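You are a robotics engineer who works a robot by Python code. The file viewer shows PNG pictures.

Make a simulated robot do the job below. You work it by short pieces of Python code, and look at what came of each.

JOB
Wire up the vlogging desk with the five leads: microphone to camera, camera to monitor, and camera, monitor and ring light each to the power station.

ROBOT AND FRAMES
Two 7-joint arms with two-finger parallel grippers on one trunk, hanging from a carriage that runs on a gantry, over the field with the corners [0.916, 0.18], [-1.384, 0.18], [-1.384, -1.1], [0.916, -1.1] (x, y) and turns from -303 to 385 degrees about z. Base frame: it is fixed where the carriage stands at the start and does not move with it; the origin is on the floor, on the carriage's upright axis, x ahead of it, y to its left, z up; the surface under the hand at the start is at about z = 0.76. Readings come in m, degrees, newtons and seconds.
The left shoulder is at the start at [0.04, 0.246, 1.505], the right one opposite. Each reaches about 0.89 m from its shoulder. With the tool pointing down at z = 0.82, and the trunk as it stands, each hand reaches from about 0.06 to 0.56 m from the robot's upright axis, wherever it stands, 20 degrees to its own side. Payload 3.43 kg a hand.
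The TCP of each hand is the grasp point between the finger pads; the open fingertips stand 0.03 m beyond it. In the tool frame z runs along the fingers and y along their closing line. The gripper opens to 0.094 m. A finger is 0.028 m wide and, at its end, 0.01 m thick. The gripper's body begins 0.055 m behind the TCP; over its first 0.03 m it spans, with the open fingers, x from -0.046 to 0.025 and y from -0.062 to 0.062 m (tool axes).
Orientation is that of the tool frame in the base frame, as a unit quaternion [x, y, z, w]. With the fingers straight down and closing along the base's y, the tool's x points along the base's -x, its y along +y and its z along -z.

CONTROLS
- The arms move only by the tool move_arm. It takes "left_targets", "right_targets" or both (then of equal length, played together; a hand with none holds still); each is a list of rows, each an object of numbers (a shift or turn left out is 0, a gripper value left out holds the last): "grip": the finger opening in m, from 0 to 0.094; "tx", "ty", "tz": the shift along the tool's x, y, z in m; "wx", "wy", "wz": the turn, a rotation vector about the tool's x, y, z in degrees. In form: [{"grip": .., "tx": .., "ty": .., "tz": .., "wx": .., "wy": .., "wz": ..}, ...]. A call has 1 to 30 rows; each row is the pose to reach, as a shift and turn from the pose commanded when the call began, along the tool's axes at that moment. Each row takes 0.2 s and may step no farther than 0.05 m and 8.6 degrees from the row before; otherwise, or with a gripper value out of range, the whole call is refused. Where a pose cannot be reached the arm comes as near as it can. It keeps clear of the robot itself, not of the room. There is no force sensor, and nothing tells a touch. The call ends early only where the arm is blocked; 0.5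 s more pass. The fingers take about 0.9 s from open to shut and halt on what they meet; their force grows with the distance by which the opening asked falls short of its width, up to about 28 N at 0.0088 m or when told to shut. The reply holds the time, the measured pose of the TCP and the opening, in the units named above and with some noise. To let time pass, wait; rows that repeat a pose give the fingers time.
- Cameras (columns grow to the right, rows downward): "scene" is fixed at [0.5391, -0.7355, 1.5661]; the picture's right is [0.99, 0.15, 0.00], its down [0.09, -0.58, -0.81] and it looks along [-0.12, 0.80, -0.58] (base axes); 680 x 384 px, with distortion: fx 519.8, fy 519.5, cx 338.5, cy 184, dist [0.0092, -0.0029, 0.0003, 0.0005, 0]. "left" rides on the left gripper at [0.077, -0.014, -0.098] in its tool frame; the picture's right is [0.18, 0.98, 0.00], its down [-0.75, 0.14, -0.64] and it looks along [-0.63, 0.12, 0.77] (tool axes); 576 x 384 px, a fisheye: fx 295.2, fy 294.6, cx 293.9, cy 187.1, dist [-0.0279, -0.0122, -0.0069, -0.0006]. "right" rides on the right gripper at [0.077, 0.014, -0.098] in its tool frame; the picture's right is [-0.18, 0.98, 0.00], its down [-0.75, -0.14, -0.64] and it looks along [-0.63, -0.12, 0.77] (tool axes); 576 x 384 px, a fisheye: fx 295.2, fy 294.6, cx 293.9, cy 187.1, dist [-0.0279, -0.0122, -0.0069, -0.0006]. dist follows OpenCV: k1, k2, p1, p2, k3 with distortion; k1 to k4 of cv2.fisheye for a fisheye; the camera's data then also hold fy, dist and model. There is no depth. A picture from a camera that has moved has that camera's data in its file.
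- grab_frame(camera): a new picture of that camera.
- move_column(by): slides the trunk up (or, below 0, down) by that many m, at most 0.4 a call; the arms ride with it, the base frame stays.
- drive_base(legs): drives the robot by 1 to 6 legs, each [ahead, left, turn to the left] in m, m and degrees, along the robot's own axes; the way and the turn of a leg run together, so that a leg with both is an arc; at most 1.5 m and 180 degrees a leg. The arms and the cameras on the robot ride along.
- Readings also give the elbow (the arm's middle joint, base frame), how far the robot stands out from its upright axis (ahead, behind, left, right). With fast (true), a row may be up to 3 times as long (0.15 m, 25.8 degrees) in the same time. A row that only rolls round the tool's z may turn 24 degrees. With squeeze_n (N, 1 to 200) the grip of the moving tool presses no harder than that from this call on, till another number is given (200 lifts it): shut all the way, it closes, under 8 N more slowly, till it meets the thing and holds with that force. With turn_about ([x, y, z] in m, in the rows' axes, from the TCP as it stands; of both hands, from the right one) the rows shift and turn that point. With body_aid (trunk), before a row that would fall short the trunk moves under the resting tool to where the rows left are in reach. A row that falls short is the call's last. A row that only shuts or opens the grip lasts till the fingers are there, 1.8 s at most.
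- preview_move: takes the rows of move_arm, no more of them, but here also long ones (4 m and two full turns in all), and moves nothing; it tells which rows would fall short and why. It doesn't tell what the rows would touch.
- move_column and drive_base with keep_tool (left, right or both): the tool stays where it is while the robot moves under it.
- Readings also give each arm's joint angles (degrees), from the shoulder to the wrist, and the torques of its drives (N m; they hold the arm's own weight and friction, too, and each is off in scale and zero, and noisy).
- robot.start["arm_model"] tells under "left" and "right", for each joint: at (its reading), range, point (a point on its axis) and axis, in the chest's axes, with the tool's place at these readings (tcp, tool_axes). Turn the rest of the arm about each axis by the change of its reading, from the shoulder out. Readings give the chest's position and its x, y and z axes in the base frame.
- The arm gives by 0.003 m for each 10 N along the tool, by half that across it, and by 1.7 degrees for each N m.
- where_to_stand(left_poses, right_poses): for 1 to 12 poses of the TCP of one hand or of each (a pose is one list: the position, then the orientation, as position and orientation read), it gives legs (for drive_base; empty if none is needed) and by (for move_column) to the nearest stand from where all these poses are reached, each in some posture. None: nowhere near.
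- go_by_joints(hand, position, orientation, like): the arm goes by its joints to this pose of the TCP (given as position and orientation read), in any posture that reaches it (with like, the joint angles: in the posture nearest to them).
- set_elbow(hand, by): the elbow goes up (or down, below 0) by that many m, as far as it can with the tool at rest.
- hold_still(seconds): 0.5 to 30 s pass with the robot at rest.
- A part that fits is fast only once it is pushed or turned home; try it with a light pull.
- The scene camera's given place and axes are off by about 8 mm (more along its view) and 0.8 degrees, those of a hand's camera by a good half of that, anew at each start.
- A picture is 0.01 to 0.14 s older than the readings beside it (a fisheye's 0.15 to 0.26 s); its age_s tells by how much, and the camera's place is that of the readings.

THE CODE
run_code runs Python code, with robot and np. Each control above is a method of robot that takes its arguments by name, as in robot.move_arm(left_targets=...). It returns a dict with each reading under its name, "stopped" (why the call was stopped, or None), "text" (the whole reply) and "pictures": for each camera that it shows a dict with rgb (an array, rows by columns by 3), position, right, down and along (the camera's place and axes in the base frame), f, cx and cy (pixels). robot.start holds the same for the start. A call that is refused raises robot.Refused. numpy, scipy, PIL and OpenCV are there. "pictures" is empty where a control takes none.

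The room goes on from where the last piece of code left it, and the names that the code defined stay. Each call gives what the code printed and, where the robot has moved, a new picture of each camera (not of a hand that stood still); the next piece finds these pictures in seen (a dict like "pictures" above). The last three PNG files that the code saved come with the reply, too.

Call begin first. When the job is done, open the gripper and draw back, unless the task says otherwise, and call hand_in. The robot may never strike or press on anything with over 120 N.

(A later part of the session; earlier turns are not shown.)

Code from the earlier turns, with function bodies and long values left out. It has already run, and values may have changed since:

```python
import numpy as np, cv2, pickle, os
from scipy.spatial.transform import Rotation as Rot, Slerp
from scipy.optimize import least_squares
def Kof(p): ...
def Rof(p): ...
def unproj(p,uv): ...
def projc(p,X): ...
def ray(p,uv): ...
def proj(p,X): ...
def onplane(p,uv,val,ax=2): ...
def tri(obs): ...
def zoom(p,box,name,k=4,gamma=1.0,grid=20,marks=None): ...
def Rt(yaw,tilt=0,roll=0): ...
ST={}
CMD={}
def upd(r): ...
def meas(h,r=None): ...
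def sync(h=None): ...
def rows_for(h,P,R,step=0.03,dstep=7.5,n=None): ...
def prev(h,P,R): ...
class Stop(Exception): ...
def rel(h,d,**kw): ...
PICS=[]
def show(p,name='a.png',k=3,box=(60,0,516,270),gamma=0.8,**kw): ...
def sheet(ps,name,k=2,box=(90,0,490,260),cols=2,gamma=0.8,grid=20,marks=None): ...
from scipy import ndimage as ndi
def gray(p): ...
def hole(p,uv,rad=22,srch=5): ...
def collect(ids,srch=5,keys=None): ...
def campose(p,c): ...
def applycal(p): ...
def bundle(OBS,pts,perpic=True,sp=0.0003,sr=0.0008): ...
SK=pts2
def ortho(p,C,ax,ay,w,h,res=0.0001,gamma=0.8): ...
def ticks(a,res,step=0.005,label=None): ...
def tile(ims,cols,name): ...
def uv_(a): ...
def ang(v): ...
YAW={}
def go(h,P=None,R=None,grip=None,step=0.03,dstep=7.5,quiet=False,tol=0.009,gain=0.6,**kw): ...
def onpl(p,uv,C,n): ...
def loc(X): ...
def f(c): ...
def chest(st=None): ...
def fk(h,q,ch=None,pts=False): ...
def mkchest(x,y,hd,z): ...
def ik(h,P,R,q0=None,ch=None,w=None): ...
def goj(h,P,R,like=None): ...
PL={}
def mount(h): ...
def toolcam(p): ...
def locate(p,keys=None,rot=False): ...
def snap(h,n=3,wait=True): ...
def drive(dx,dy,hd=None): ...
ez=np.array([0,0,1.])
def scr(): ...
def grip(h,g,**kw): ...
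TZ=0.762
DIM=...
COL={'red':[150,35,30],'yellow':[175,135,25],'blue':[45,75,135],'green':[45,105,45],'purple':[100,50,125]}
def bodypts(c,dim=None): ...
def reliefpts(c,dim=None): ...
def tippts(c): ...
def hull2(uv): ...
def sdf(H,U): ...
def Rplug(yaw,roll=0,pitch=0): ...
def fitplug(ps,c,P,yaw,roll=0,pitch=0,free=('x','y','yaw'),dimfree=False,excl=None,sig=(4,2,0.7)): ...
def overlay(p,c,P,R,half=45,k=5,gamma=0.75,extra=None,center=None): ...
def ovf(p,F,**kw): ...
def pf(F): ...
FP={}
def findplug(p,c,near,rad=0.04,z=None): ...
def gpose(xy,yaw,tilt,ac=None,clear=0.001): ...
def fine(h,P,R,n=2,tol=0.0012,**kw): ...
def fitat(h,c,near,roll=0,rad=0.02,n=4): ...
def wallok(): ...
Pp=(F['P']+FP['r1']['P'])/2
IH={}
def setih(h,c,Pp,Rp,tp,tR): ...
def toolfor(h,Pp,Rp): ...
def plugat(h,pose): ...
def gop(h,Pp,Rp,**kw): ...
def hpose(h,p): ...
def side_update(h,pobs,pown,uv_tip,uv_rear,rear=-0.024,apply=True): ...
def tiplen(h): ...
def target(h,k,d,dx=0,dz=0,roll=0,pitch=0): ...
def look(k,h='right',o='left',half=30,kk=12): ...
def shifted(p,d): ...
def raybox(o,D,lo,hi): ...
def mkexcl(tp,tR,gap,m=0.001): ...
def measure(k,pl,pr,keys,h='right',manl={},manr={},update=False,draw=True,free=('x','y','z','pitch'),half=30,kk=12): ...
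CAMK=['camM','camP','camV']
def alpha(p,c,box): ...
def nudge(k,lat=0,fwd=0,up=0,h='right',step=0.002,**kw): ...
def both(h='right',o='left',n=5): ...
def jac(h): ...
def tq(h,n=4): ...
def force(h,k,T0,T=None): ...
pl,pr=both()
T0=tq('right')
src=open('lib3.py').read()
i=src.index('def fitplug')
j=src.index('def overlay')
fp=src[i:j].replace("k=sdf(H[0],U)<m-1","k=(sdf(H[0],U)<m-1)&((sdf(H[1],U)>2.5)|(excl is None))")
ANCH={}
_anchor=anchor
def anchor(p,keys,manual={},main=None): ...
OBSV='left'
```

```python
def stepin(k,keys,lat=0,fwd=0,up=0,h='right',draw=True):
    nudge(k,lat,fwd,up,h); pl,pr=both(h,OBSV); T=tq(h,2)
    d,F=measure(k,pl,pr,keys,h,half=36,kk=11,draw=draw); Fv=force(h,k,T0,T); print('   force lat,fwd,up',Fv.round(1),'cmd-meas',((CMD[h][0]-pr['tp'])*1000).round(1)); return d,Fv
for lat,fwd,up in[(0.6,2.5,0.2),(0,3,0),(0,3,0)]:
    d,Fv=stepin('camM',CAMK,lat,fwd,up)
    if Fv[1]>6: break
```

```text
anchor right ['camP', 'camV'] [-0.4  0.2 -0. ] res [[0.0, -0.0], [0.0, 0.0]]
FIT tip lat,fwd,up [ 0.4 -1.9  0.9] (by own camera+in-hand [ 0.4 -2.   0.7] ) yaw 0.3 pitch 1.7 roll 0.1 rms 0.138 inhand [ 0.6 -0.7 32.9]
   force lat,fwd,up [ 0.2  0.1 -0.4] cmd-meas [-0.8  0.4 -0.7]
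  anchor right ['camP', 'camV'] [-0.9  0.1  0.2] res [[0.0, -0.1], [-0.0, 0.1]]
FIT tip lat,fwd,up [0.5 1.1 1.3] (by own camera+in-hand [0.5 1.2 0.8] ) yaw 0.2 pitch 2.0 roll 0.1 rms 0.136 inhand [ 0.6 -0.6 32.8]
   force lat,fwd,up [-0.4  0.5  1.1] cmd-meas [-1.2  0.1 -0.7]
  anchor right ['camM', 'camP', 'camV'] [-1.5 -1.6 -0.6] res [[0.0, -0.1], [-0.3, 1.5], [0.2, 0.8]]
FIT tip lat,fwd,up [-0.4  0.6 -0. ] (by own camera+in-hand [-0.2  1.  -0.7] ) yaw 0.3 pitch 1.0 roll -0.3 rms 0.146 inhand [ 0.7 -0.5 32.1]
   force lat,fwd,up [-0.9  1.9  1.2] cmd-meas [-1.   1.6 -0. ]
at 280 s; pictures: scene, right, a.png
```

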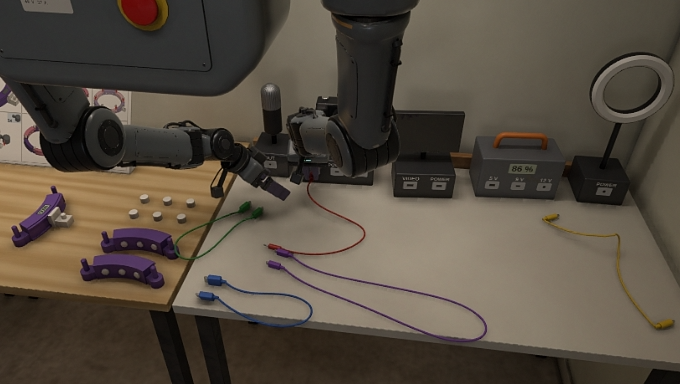

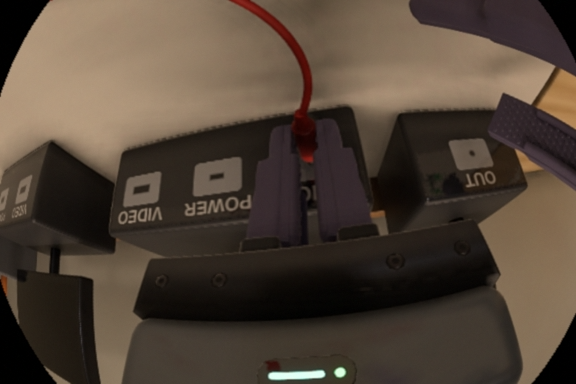

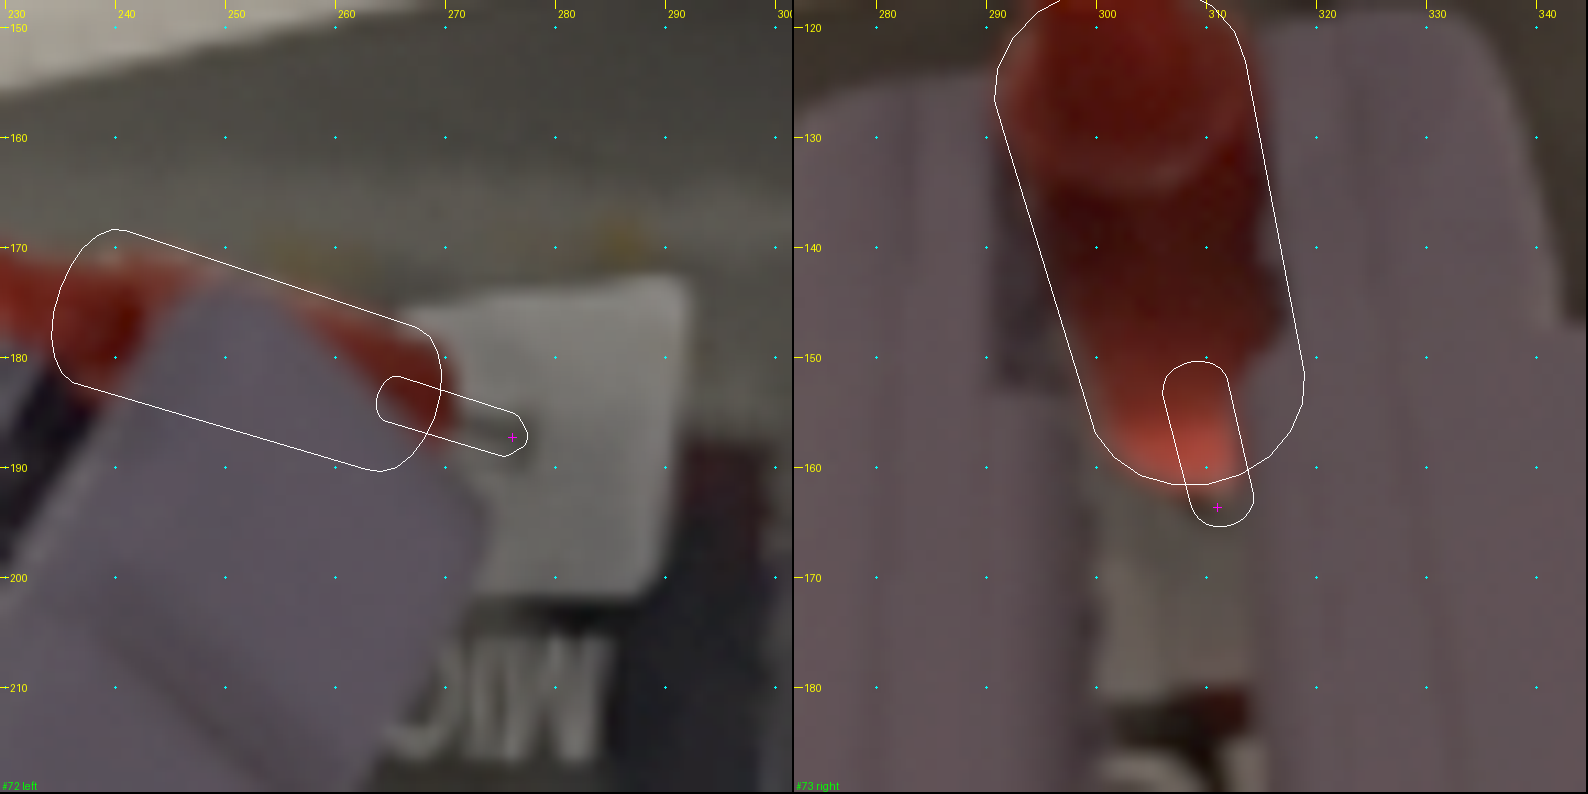

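```python
for lat,fwd,up in[(-0.2,3,-0.5),(0,3,0),(0,3,0),(0,3,0)]:
    d,Fv=stepin('camM',['camP','camV'],lat,fwd,up)
    if Fv[1]>8 or d[1]>0.0128: break
```

```text
anchor right ['camP', 'camV'] [-0.1 -0.5 -0.3] res [[0.0, -0.1], [-0.0, 0.1]]
FIT tip lat,fwd,up [0.6 5.4 0.2] (by own camera+in-hand [ 0.7  5.2 -0. ] ) yaw 0.1 pitch 1.2 roll -0.0 rms 0.138 inhand [ 0.3 -0.6 32.8]
   force lat,fwd,up [-2.4  4.1 -1.4] cmd-meas [-0.8  1.5 -0.8]
  anchor right ['camP', 'camV'] [-0.7  0.  -0. ] res [[0.0, -0.0], [-0.0, 0.0]]
FIT tip lat,fwd,up [0.6 8.2 0.4] (by own camera+in-hand [ 0.7  8.  -0.3] ) yaw 0.2 pitch 2.1 roll 0.0 rms 0.135 inhand [ 0.3 -0.6 32.8]
   force lat,fwd,up [-1.5  4.7 -1.8] cmd-meas [-1.5  2.1 -0.3]
  anchor right ['camP', 'camV'] [ 0.4 -0.3 -0.1] res [[-0.0, -0.1], [-0.0, 0.1]]
FIT tip lat,fwd,up [0.6 9.6 0.6] (by own camera+in-hand [ 0.6  9.  -0.9] ) yaw 0.1 pitch 3.0 roll -0.0 rms 0.132 inhand [-0.1 -0.7 32.8]
   force lat,fwd,up [-2.1  8.2 -2.1] cmd-meas [-0.4  3.7  0. ]
at 286 s; pictures: scene, right, a.png
```

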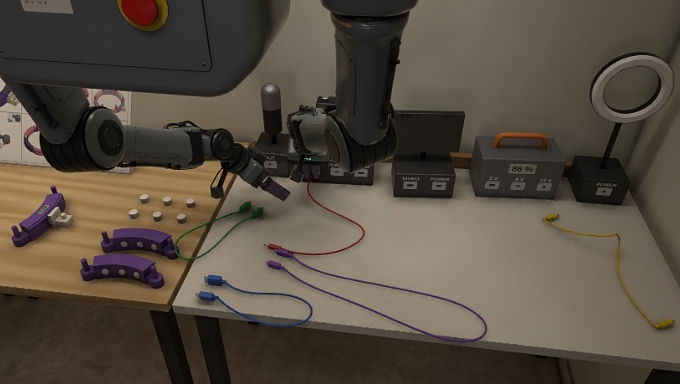

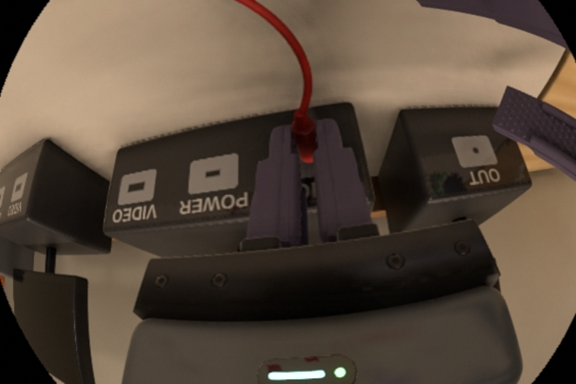

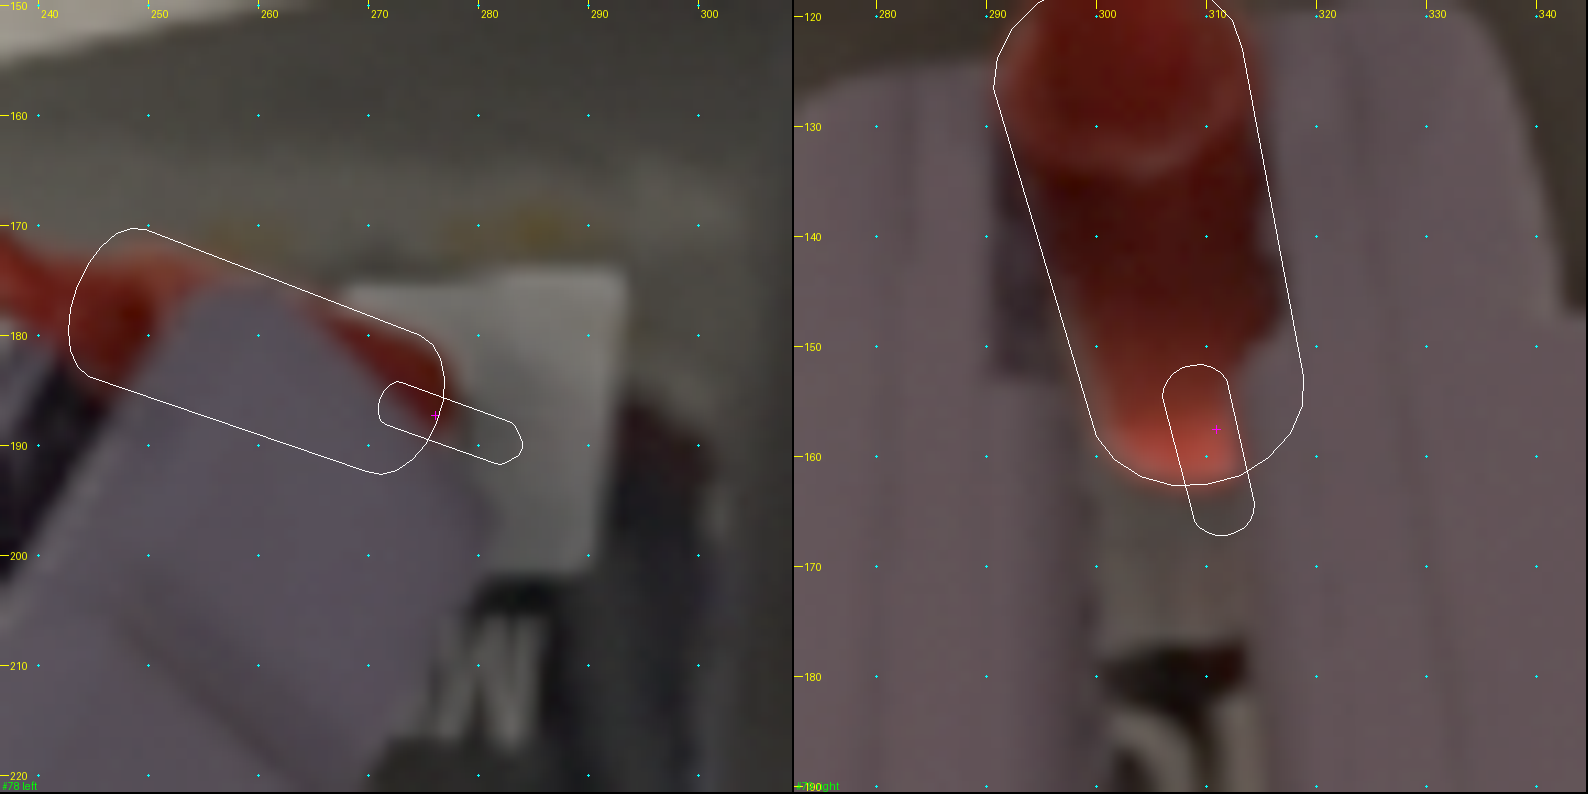

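```python
for lat,fwd,up in[(0,2.5,0),(0,2.5,0),(0,2.5,0)]:
    d,Fv=stepin('camM',['camP','camV'],lat,fwd,up)
    if Fv[1]>16: break
```

```text
anchor right ['camP', 'camV'] [ 0.  -0.1 -0. ] res [[0.0, -0.0], [-0.0, 0.0]]
FIT tip lat,fwd,up [ 0.4 10.2  0.5] (by own camera+in-hand [ 0.4  9.6 -1.1] ) yaw 0.2 pitch 3.0 roll -0.0 rms 0.137 inhand [-0.1 -0.6 32.7]
   force lat,fwd,up [-2.4 10.9 -1.7] cmd-meas [-0.6  5.6  0.1]
  anchor right ['camP', 'camV'] [ 0.  -0.6  0.5] res [[0.1, -0.1], [-0.1, 0.1]]
FIT tip lat,fwd,up [ 0.6 13.5  0.8] (by own camera+in-hand [ 0.7 13.2 -1.5] ) yaw 0.3 pitch 4.0 roll 0.1 rms 0.135 inhand [ 0.  -0.6 32.5]
   force lat,fwd,up [-1.1 10.4 -1.7] cmd-meas [-1.  4.  1.]
  anchor right ['camP', 'camV'] [0.2 0.2 0.1] res [[-0.0, -0.1], [0.0, 0.1]]
FIT tip lat,fwd,up [ 0.5 14.3  0.8] (by own camera+in-hand [ 0.5 14.1 -1.4] ) yaw 0.3 pitch 3.9 roll 0.1 rms 0.133 inhand [ 0.1 -0.7 32.5]
   force lat,fwd,up [-1.3 12.6 -4.4] cmd-meas [-0.8  6.4  0.5]
at 292 s; pictures: scene, right, a.png
```

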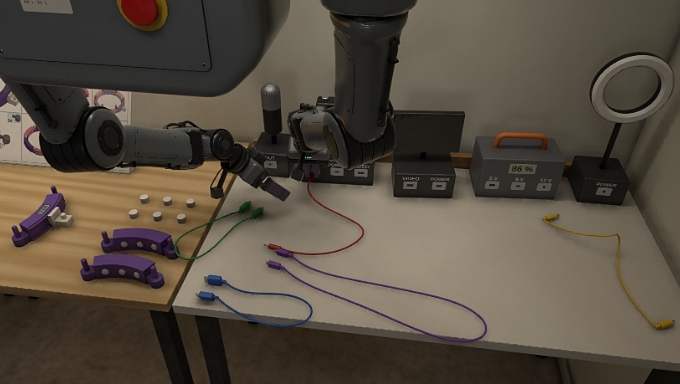

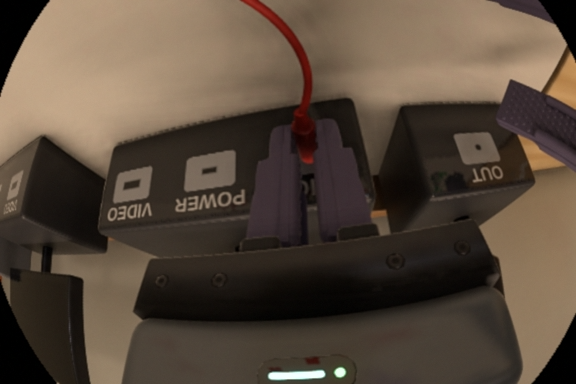

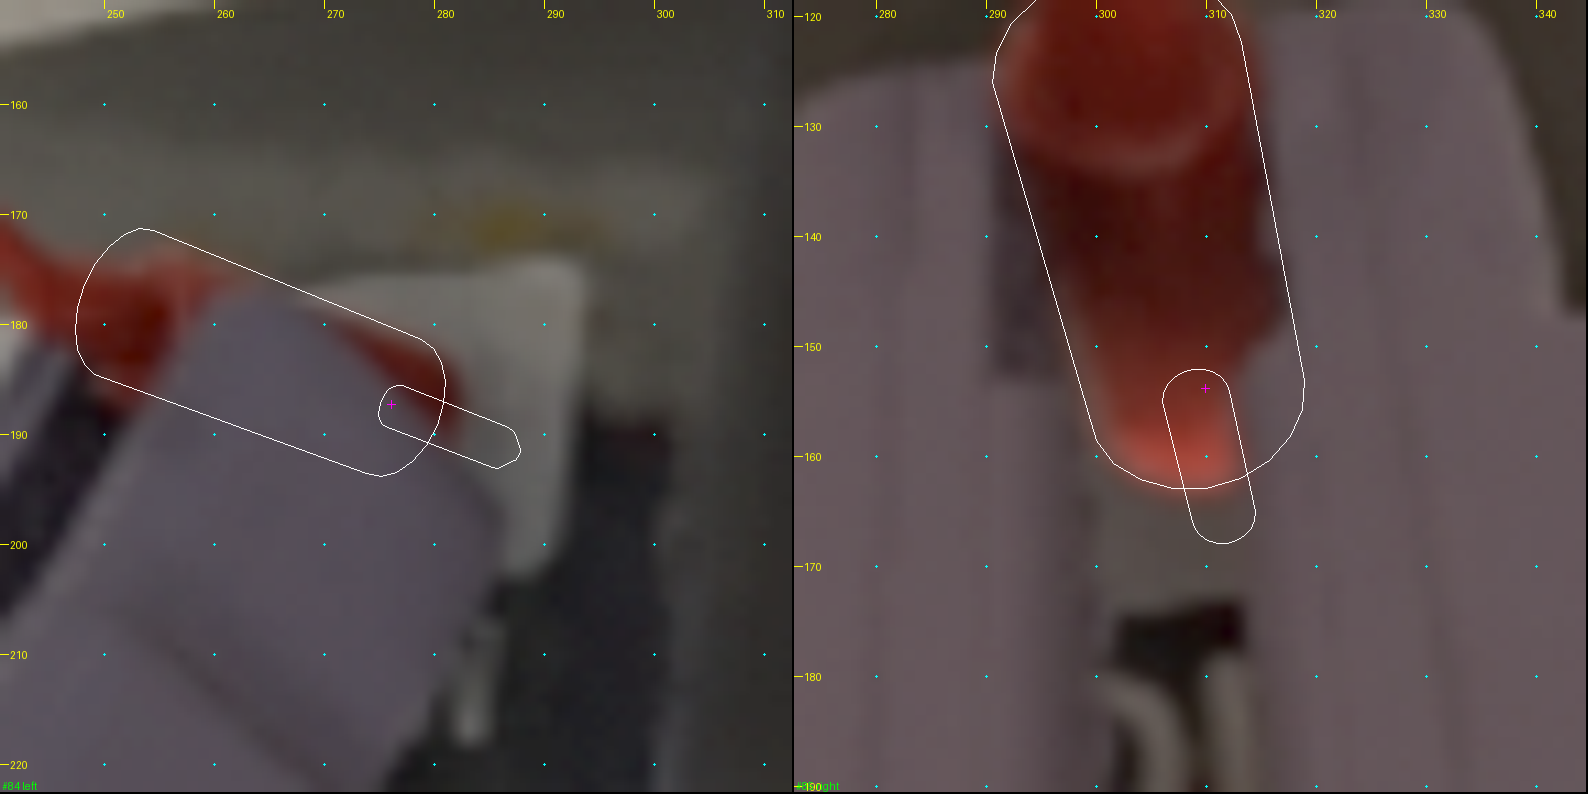

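```python
for lat,fwd,up in[(0,2.5,0),(0,-8,0),(0,-3,0)]:
    d,Fv=stepin('camM',['camP','camV'],lat,fwd,up)
```

```text
anchor right ['camP', 'camV'] [ 0.4 -0.5 -0.2] res [[-0.0, -0.1], [-0.0, 0.1]]
FIT tip lat,fwd,up [ 0.6 14.2  0.7] (by own camera+in-hand [ 0.6 14.4 -1.9] ) yaw 0.2 pitch 3.9 roll 0.0 rms 0.139 inhand [ 0.4 -0.7 32.1]
   force lat,fwd,up [-1.7 15.7 -6.6] cmd-meas [-0.6  7.8  0.5]
  anchor right ['camP', 'camV'] [ 0.1 -0.2 -0.5] res [[-0.0, -0.1], [0.0, 0.1]]
FIT tip lat,fwd,up [ 0.6 14.7  0.8] (by own camera+in-hand [ 0.5 14.6 -1.1] ) yaw 0.1 pitch 4.9 roll 0.0 rms 0.128 inhand [ 0.4 -0.7 32.8]
   force lat,fwd,up [-0.8  2.7  1. ] cmd-meas [-0.4  0.3  0. ]
  anchor right ['camP', 'camV'] [0.5 0.1 0.6] res [[-0.0, -0.1], [0.0, 0.1]]
FIT tip lat,fwd,up [ 0.7 14.5  0.6] (by own camera+in-hand [ 0.7 14.6  0.3] ) yaw -0.1 pitch 3.0 roll -0.0 rms 0.141 inhand [ 0.8 -0.7 33.2]
   force lat,fwd,up [-1.5 -2.3  1.5] cmd-meas [ 0.2 -2.1  0. ]
at 299 s; pictures: scene, a.png
```

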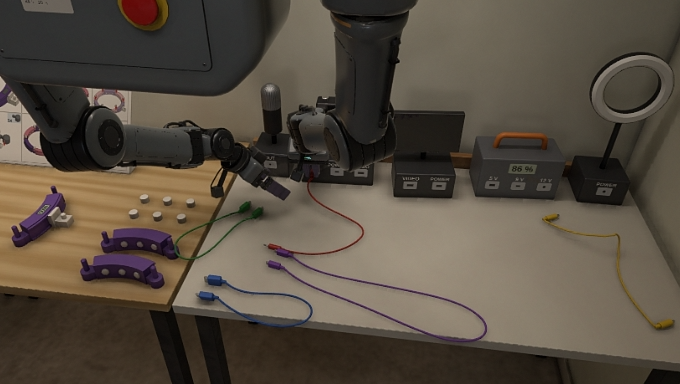

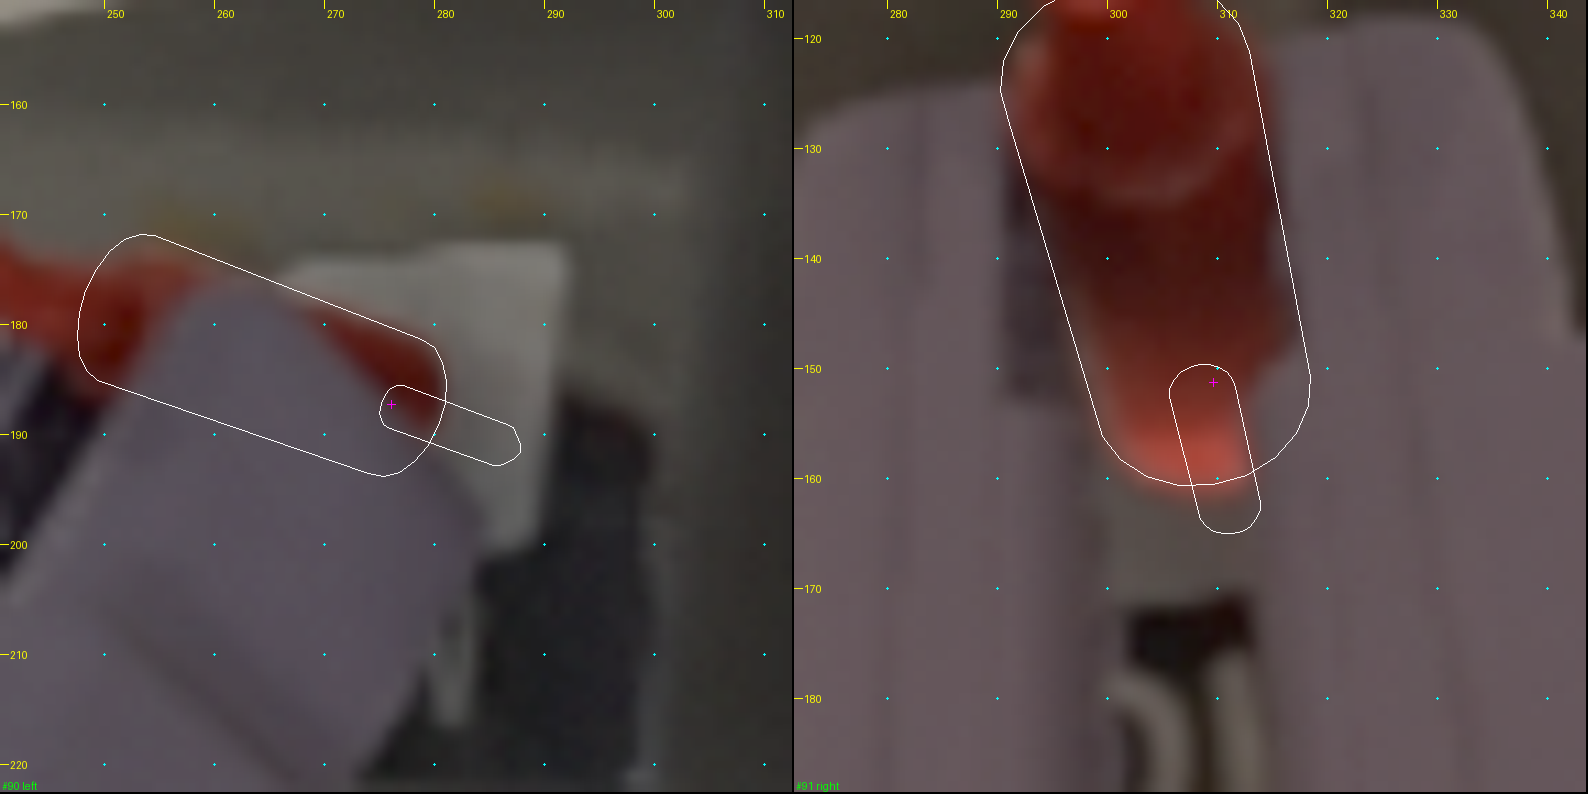

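```python
def release(k,h='right',g=0.032):
    grip(h,g); nudge(k,0,-8,25,h,step=0.008); nudge(k,0,-45,30,h,step=0.02); sync(h)
nudge('camM',0,3,0); release('camM')
pl=snap('left',6); pr=snap('right',6,False)
def seat(k,c,ps,keys,name='a.png',half=34,kk=11):
    ims=[]; qs=[]
    for p in ps:
        q=_anchor(p,[x for x in keys if x!=k]); qs.append(q)
    Rp=Rplug(YAW[k]); P=SK[k]-Rp[:,0]*DIM[c][0]/2
    tile([overlay(q,c,P,Rp,half=half,k=kk,gamma=0.6) for q in qs],len(qs),name)
seat('camM','red',[pl,pr],CAMK)
```

```text
right gap 0.0317 pos [0.3284 0.3225 0.8315] tq [12.88, -3.06, 1.6, 8.3, 0.42, 0.35, 0.17]
  anchor left ['camP'] [ 0.3 -0.4  0.2] res [[-0.0, 0.0]]
  anchor right ['camP', 'camV'] [-0.2  0.5  0.2] res [[-0.0, -0.1], [0.1, 0.1]]
at 304 s; pictures: scene, right, a.png
```

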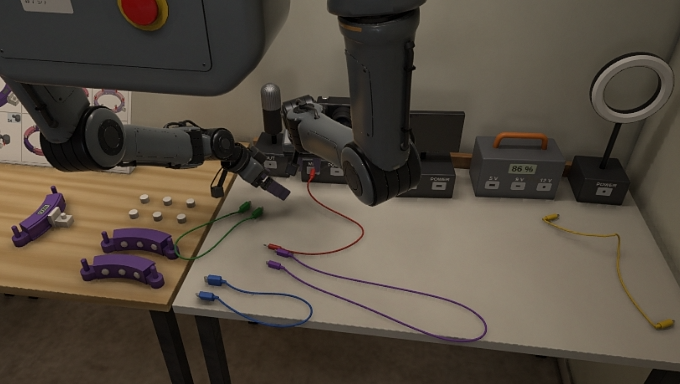

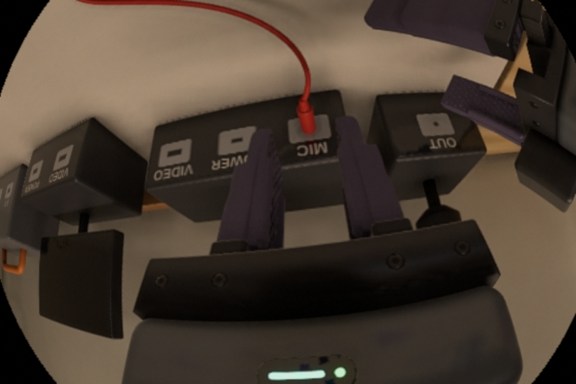

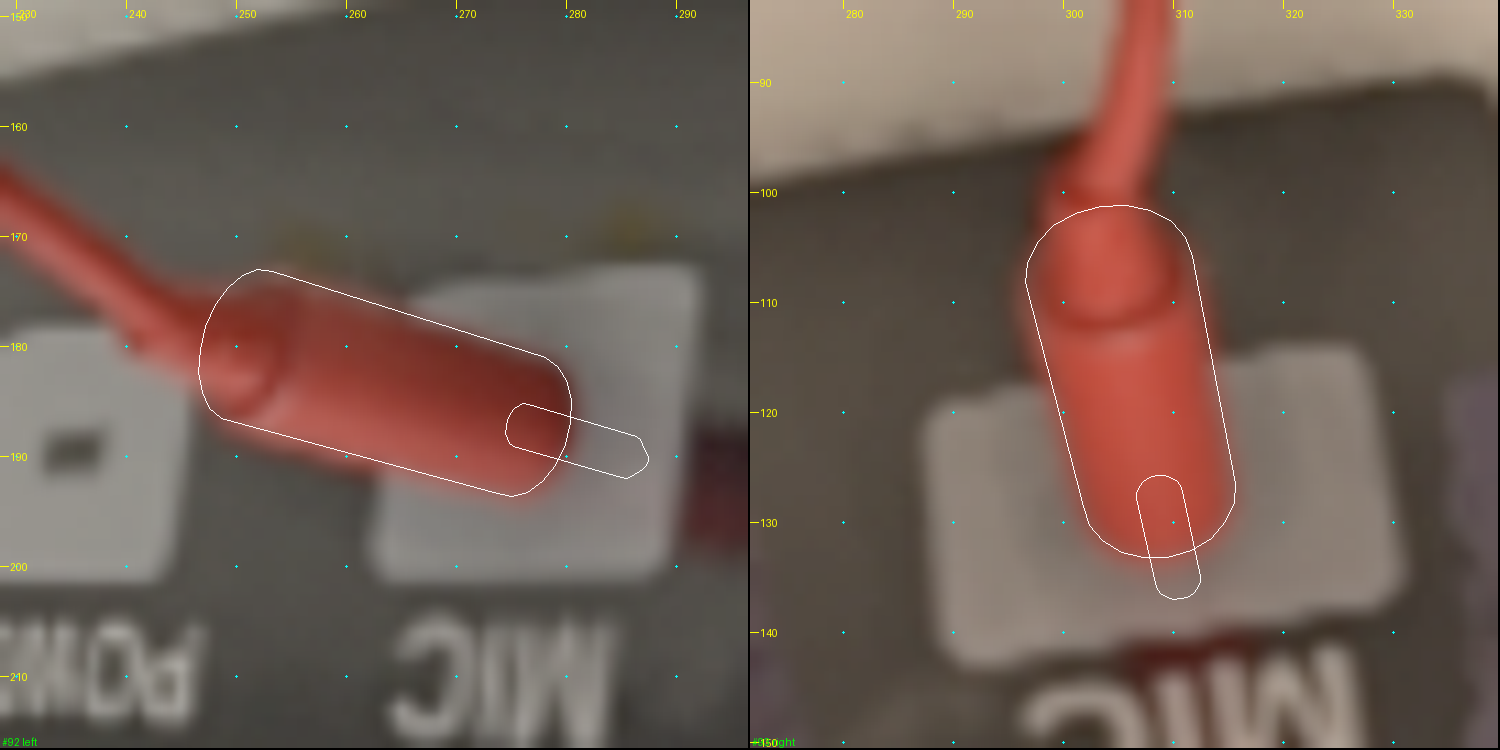

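```python
def edgeyaw(p,k,halfw,zoff,yaw0,sign=None):
    # edge of the front face at height zoff from the socket; back-project on that height
    e=uv_(yaw0-90); pts=[]; g=ndi.gaussian_filter(gray(p),0.7); z=SK[k][2]+zoff
    for a in np.linspace(-halfw,halfw,25):
        C=SK[k]+e*a; C[2]=z; s=np.linspace(-0.012,0.012,121); X=C+s[:,None]*uv_(yaw0); uv=proj(p,X)
        v=ndi.map_coordinates(g,[uv[:,1],uv[:,0]],order=1); dv=-np.gradient(v); j=dv.argmax(); w=np.clip(dv[max(j-8,0):j+9],0,None); pts.append((a,(s[max(j-8,0):j+9]*w).sum()/w.sum()))
    pts=np.array(pts); s=least_squares(lambda c:(c[0]+c[1]*pts[:,0]-pts[:,1])*1000,[0,0],loss='soft_l1',f_scale=0.3)
    return round(yaw0+np.degrees(np.arctan(s.x[1])),2),round(s.x[0]*1000,1),round(np.abs(s.fun).mean(),2)
print('cam',[edgeyaw(PICS[i],'camP',0.06,-0.0402,93) for i in(13,14,16)])
print('mic',[edgeyaw(PICS[i],'mic',0.035,-0.0402,90) for i in(11,12,65,67,93)])
print('ring',[edgeyaw(PICS[i],'ring',0.035,-0.0402,90) for i in(3,4,5,6)])
print('ps',[edgeyaw(PICS[i],'v9',0.06,-0.0402,94) for i in(2,3,6)])
go('left',[0.10,0.18,0.92],Rt(50,30))
s1=snap('scene',3); r2=onplane(s1,(273,246),0.768)[0]; print(r2)
go('right',[0.32,0.16,0.90],Rt(130,15))
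go('right',[r2[0]+0.005,r2[1],0.835],Rt(165,10),grip=0.05)
p,F=fitat('right','red',r2[:2]); tile([ovf(p,F,half=80,k=4)],1,'a.png')
```

```text
cam [(np.float64(93.25), np.float64(2.6), np.float64(0.81)), (np.float64(93.17), np.float64(1.7), np.float64(0.18)), (np.float64(93.52), np.float64(-2.1), np.float64(1.06))]
mic [(np.float64(89.46), np.float64(2.7), np.float64(0.45)), (np.float64(89.61), np.float64(1.0), np.float64(0.3)), (np.float64(89.6), np.float64(2.0), np.float64(0.83)), (np.float64(90.39), np.float64(2.1), np.float64(0.95)), (np.float64(90.15), np.float64(1.3), np.float64(1.3))]
ring [(np.float64(90.12), np.float64(1.7), np.float64(0.72)), (np.float64(89.55), np.float64(0.3), np.float64(0.38)), (np.float64(90.08), np.float64(0.3), np.float64(0.2)), (np.float64(89.05), np.float64(0.0), np.float64(1.27))]
ps [(np.float64(94.97), np.float64(2.4), np.float64(0.37)), (np.float64(94.59), np.float64(1.8), np.float64(1.72)), (np.float64(97.3), np.float64(-0.7), np.float64(2.29))]
left at [0.0998 0.1803 0.9187] err mm [-0.2  0.3 -1.3] deg [ 0.11  0.02 -0.14] gap 0.0936 q [-18.9, -9.4, 7.3, 102.0, -32.2, -58.0, -19.7]
[0.2819 0.091  0.768 ]
right at [0.321  0.1602 0.9019] err mm [1.  0.2 1.9] deg [-0.01 -0.31  0.25] gap 0.0317 q [-7.9, 9.3, -25.2, 96.6, -24.2, -69.2, 10.1]
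right at [0.2862 0.0918 0.8344] err mm [-0.7  0.8 -0.6] deg [-0.35  0.35 -0.08] gap 0.0497 q [-2.9, 12.9, -38.5, 84.8, -32.4, -62.4, -4.7]
red [0.2849 0.0907 0.7677] yaw 168.1 roll 0.0 pitch 0.0 dim [27.6 11.4 11.4] rms 0.067
at 310 s; pictures: scene, right, left, a.png
```

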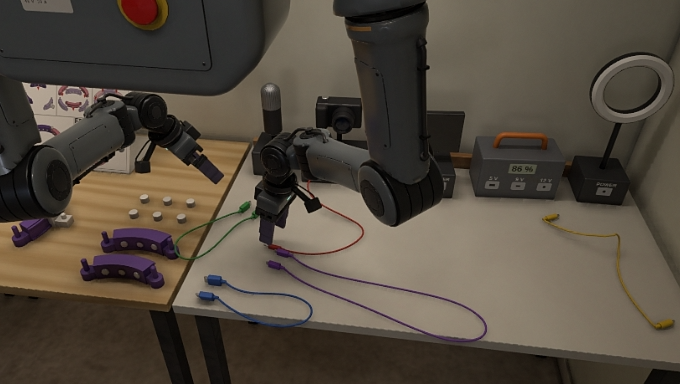

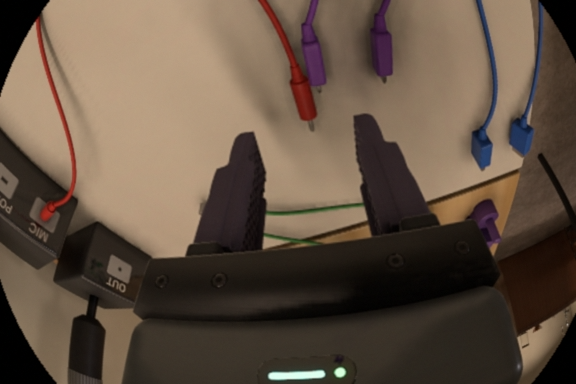

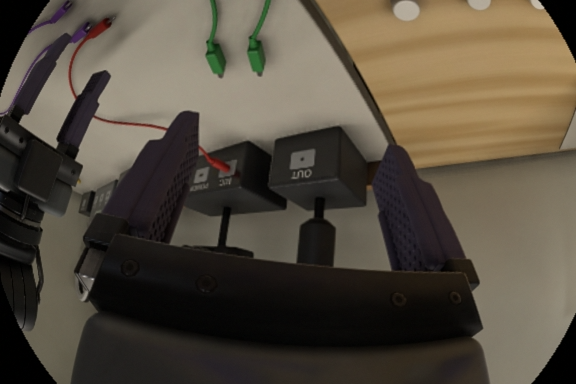

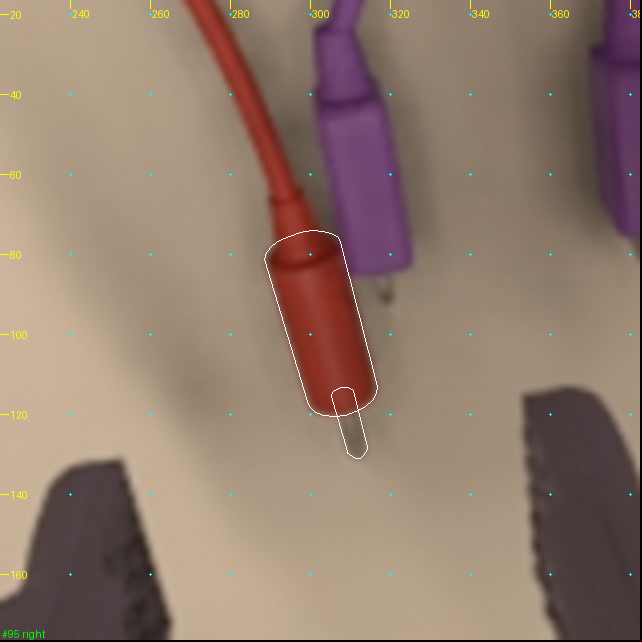

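```python
YAW['mic']=89.8; YAW['ring']=89.8
P,R=gpose(F['P'],F['yaw'],0,0.003,0.001)
go('right',P+[0,0,0.015],R,grip=0.028); fine('right',P,R,step=0.005); grip('right',0)
go('right',P+[-0.005,0.005,0.02],R,step=0.008)
go('right',[0.215,0.135,0.81],Rt(160,0),step=0.012)
go('right',[0.215,0.135,0.7935],Rt(160,0),step=0.005); grip('right',0.035)
go('right',[0.235,0.115,0.84],Rt(160,10),grip=0.06); upd(robot.hold_still(seconds=2))
p,F=fitat('right','red',[0.23,0.12],rad=0.05); tile([ovf(p,F,half=80,k=4)],1,'a.png')
```

```text
right at [0.2674 0.0915 0.8085] err mm [-0.9 -2.7  0.5] deg [ 0.13  0.1  -0.42] gap 0.028 q [4.4, 8.6, -48.7, 74.1, -25.0, -68.4, -6.0]
right fine [0.2684 0.0938 0.7937] [ 0.1 -0.4  0.7] [6.1, 7.5, -50.2, 69.3, -23.8, -66.1, -6.9]
right gap 0.0106 pos [0.2692 0.0943 0.7936] tq [6.91, -3.44, 2.42, 8.24, -0.07, -0.03, 0.09]
right at [0.2627 0.0997 0.8136] err mm [-0.6  0.5  0.6] deg [-0.22  0.14 -0.3 ] gap 0.0106 q [4.9, 7.4, -47.3, 73.4, -26.2, -69.4, -6.3]
right at [0.2162 0.1358 0.8098] err mm [ 1.2  0.8 -0.2] deg [0.38 0.17 0.08] gap 0.0106 q [10.8, -0.9, -48.6, 61.7, -19.9, -68.0, -3.7]
right at [0.2161 0.1345 0.7929] err mm [ 1.1 -0.5 -0.6] deg [-0.23  0.04  0.08] gap 0.0106 q [12.2, -2.2, -49.3, 56.2, -18.8, -64.7, -4.5]
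right gap 0.0346 pos [0.2162 0.1346 0.7929] tq [9.21, -6.77, 1.55, 7.57, 0.01, -0.06, 0.11]
right at [0.2359 0.1161 0.8406] err mm [0.9 1.1 0.6] deg [ 0.04 -0.33 -0.02] gap 0.0599 q [1.8, 6.8, -42.9, 79.3, -25.4, -65.0, -2.9]
red [0.2329 0.1293 0.7677] yaw 159.9 roll 0.0 pitch 0.0 dim [27.6 11.4 11.4] rms 0.065
at 323 s; pictures: scene, right, a.png
```

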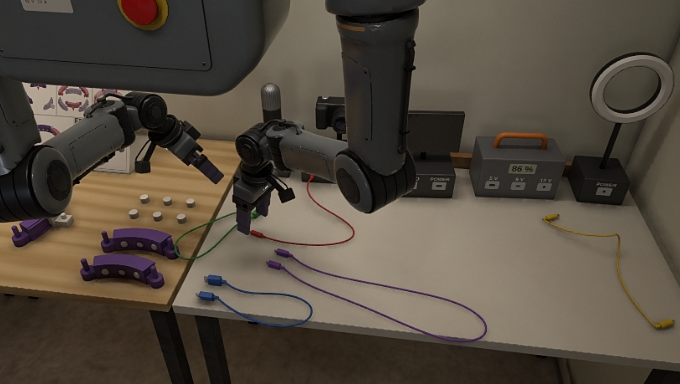

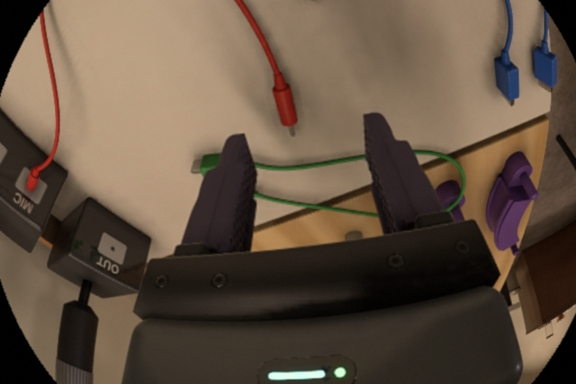

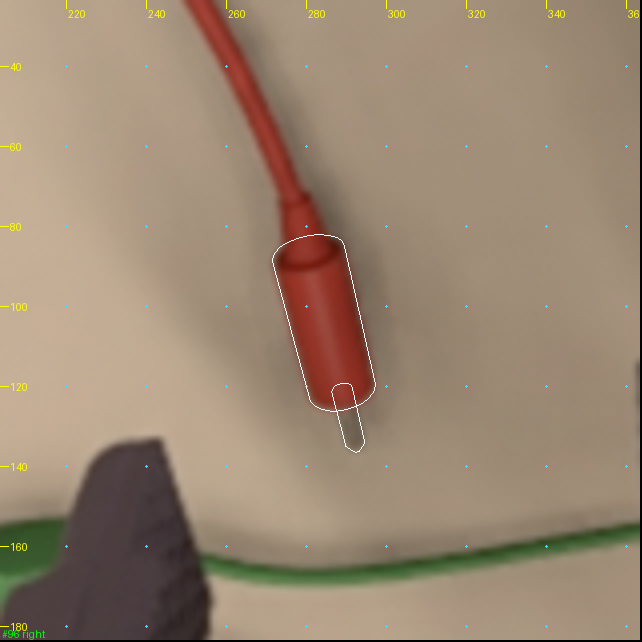

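```python
def pickup(c,xy,yaw,h='right',tilt=25,ac=-0.0135,clear=-0.0003,open_=None,hover=0.04):
    W=DIM[c][1]; open_=W+0.018 if open_ is None else open_
    P,R=gpose(xy,yaw,tilt,ac,clear)
    go(h,P+[0,0,hover],R,grip=open_+0.006,quiet=True)
    p=snap(h,4); F=fitplug([p],c,[xy[0],xy[1],TZ+DIM[c][2]/2],yaw,0); pf(F)
    P,R=gpose(F['P'],F['yaw'],tilt,ac,clear)
    go(h,P+[0,0,0.012],R,grip=open_,quiet=True); fine(h,P,R,step=0.005)
    p0=snap(h,4); F0=fitplug([p0],c,F['P'],F['yaw'],0,sig=(2,.7)); pf(F0)
    t=p0['tR'].T@(F0['P']-[0,0,0.0012]-p0['tp']); print('lateral offset',t[1],'gap before',ST[h+'_finger_gap']); t[1]=-0.0006
    grip(h,0)
    IH[h]=dict(c=c,t=t,R=Rt(0,tilt).T@Rplug(0)); print('in hand',t)
    go(h,P+[0,0,0.04],R,step=0.01,quiet=True); p2=snap(h,4)
    return [ovf(p0,F0,half=45,k=5),overlay(p2,c,*plugat(h,(p2['tp'],p2['tR'])),half=45,k=5)]
ims=pickup('red',F['P'][:2],F['yaw']); tile(ims,2,'b.png')
go('left',[0.03,0.2,0.92],Rt(45,30))
gop('right',[0.22,0.2,0.84],Rplug(120),step=0.015,dstep=6)
gop('right',[0.21,0.28,0.815],Rplug(90),step=0.015,dstep=6)
fine('right',*target('right','mic',0.010),step=0.012)
go('left',SK['mic']+[-0.095,-0.085,0.026],Rt(42,40))
pl,pr=both(); d,F=measure('mic',pl,pr,['mic','camP','camV'],half=36,kk=11)
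```

```text
red [0.2317 0.1286 0.7677] yaw 159.9 roll 0.0 pitch 0.0 dim [27.6 11.4 11.4] rms 0.068
right fine [0.2459 0.1237 0.7951] [ 1.5 -0.2  0.3] [0.3, 9.0, -38.9, 70.3, -25.3, -39.5, -8.9]
red [0.2329 0.1288 0.7677] yaw 160.1 roll 0.0 pitch 0.0 dim [27.6 11.4 11.4] rms 0.086
lateral offset -0.0010502192080782033 gap before 0.0298
right gap 0.0105 pos [0.2447 0.1235 0.7935] tq [6.75, -2.51, 1.85, 8.09, -0.11, 0.34, 0.12]
in hand [-0.0005 -0.0006  0.0299]
left at [0.0299 0.2017 0.9225] err mm [-0.1  1.7  2.5] deg [-0.21  0.03  0.24] gap 0.0936 q [-9.4, -7.9, 23.4, 95.9, -57.0, -60.4, -13.4]
right at [0.2274 0.1886 0.8648] err mm [ 1.4  0.3 -2. ] deg [-0.08  0.2   0.46] gap 0.0105 q [-1.7, 3.1, -41.1, 81.0, 5.1, -53.0, 6.0]
right at [0.2098 0.2666 0.8455] err mm [ 0.4 -0.3  3.7] deg [-0.09 -0.06 -0.1 ] gap 0.0105 q [13.5, -8.4, -46.8, 54.4, 22.0, -50.3, 28.1]
right fine [0.2091 0.3113 0.83  ] [-0.1 -0.2  0.5] [25.8, -10.3, -52.9, 36.5, 8.0, -44.9, 47.4]
left at [0.1139 0.2762 0.8314] err mm [-1.1 -0.7  2.7] deg [-0.21  0.26 -0.27] gap 0.0936 q [3.1, -5.5, 12.6, 62.5, -36.3, -37.2, -32.0]
  anchor left ['mic'] [ 0.4 -0.5 -0.3] res [[-0.0, -0.0]]
  anchor right ['camP'] [ 0.2 -0.4 -0.4] res [[-0.0, -0.0]]
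FIT tip lat,fwd,up [-0.1 -7.4 -0.9] (by own camera+in-hand [ -0.3 -10.5  -0.5] ) yaw 0.1 pitch 0.2 roll -0.1 rms 0.122 inhand [-3.1 -0.8 31.6]
at 339 s; pictures: scene, right, left, b.png, a.png
```

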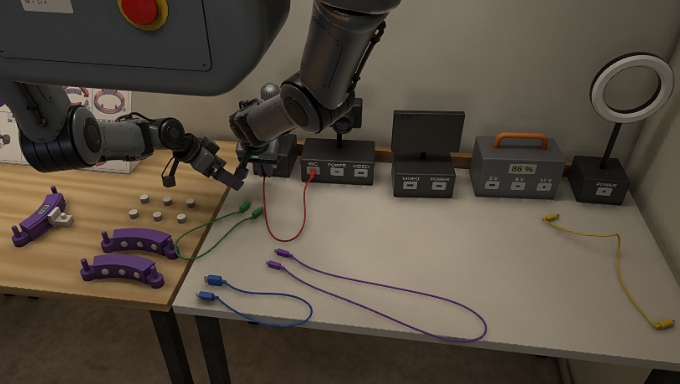

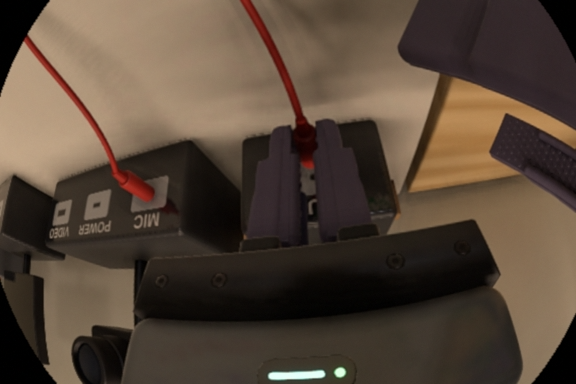

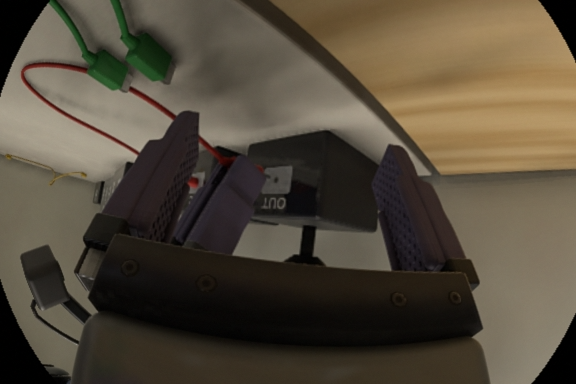

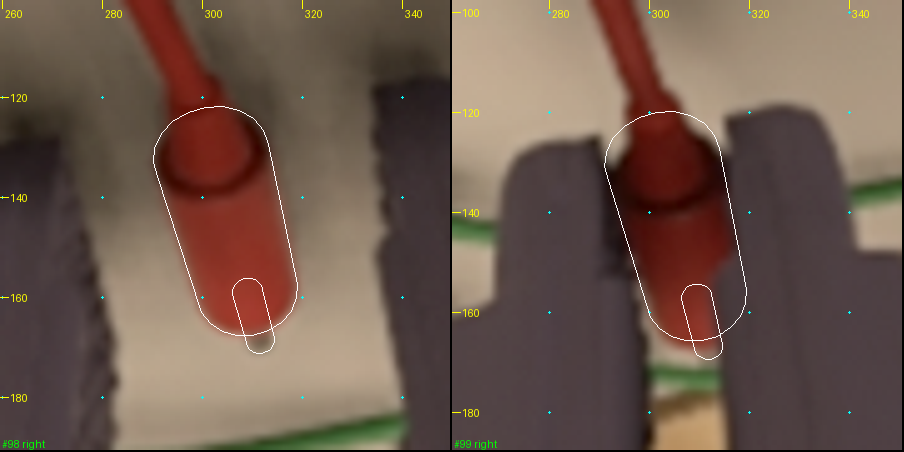

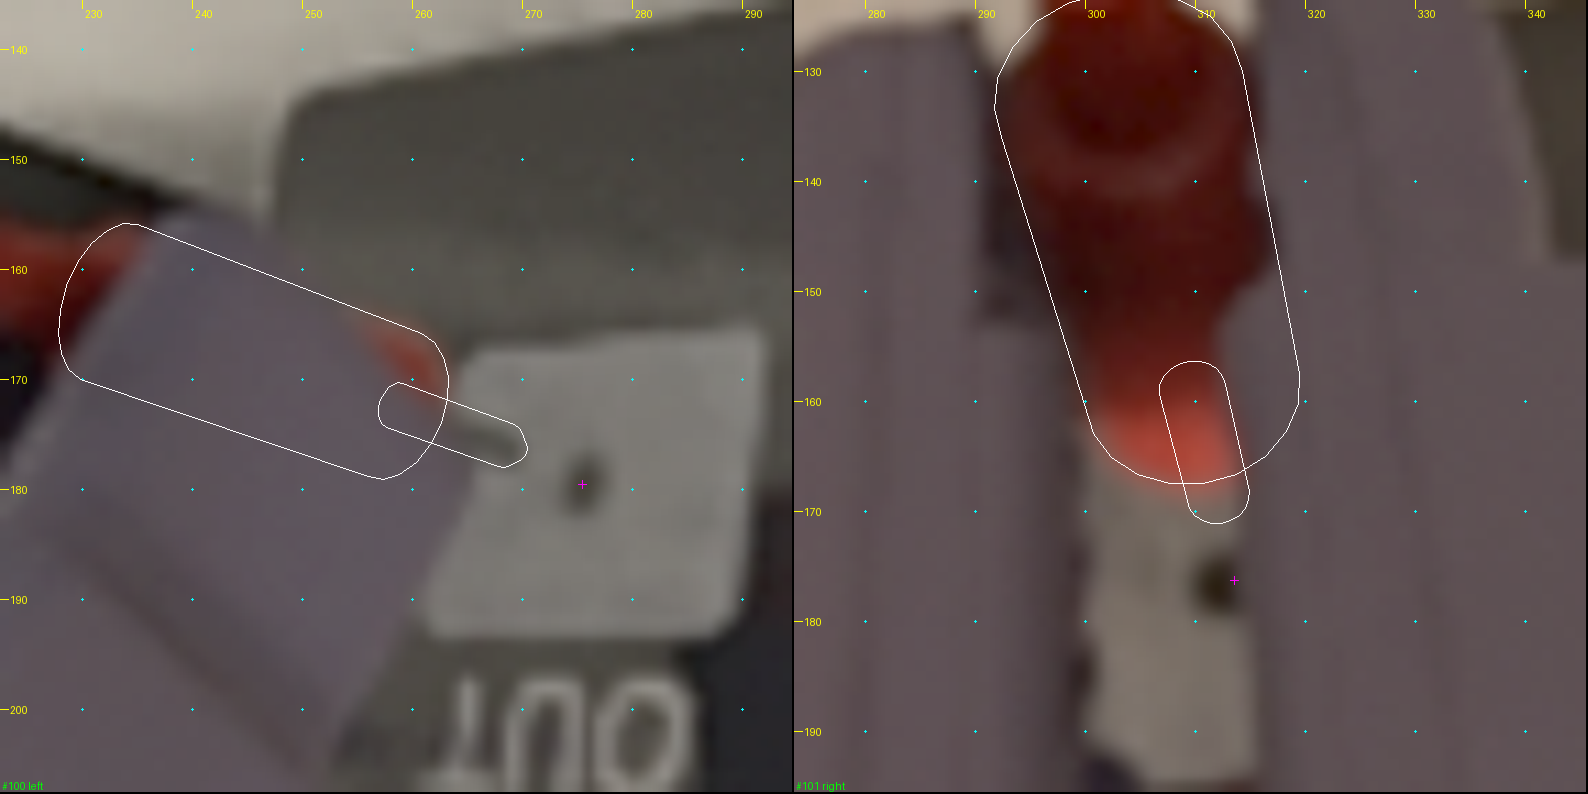

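```python
d,F=measure('mic',pl,pr,['camP'],manr={'mic':(313.0,176.8)},update=True,draw=False)
T0=tq('right',3)
d,Fv=stepin('mic',['camP','camV'],0.4-d[0]*1000,-d[1]*1000-3,0.2-d[2]*1000)
```

```text
anchor right ['camP', 'mic'] [-0.2 -0.9 -0.5] res [[-0.0, 0.2], [0.0, -0.0]]
FIT tip lat,fwd,up [-0.5 -7.9 -0.9] (by own camera+in-hand [ -0.7 -10.9  -0.6] ) yaw 0.2 pitch 0.2 roll -0.1 rms 0.122 inhand [-3.1 -0.7 31.5]
  anchor right ['camP'] [ 0.5 -0.4  0.3] res [[-0.0, 0.0]]
FIT tip lat,fwd,up [ 1.7 -3.6 -0.4] (by own camera+in-hand [ 1.6 -3.4 -0.6] ) yaw 0.1 pitch 1.5 roll -0.1 rms 0.128 inhand [-2.7 -0.8 31.7]
   force lat,fwd,up [ 0.   0.1 -0.2] cmd-meas [-0.1  0.8  2.1]
at 343 s; pictures: scene, right, a.png
```

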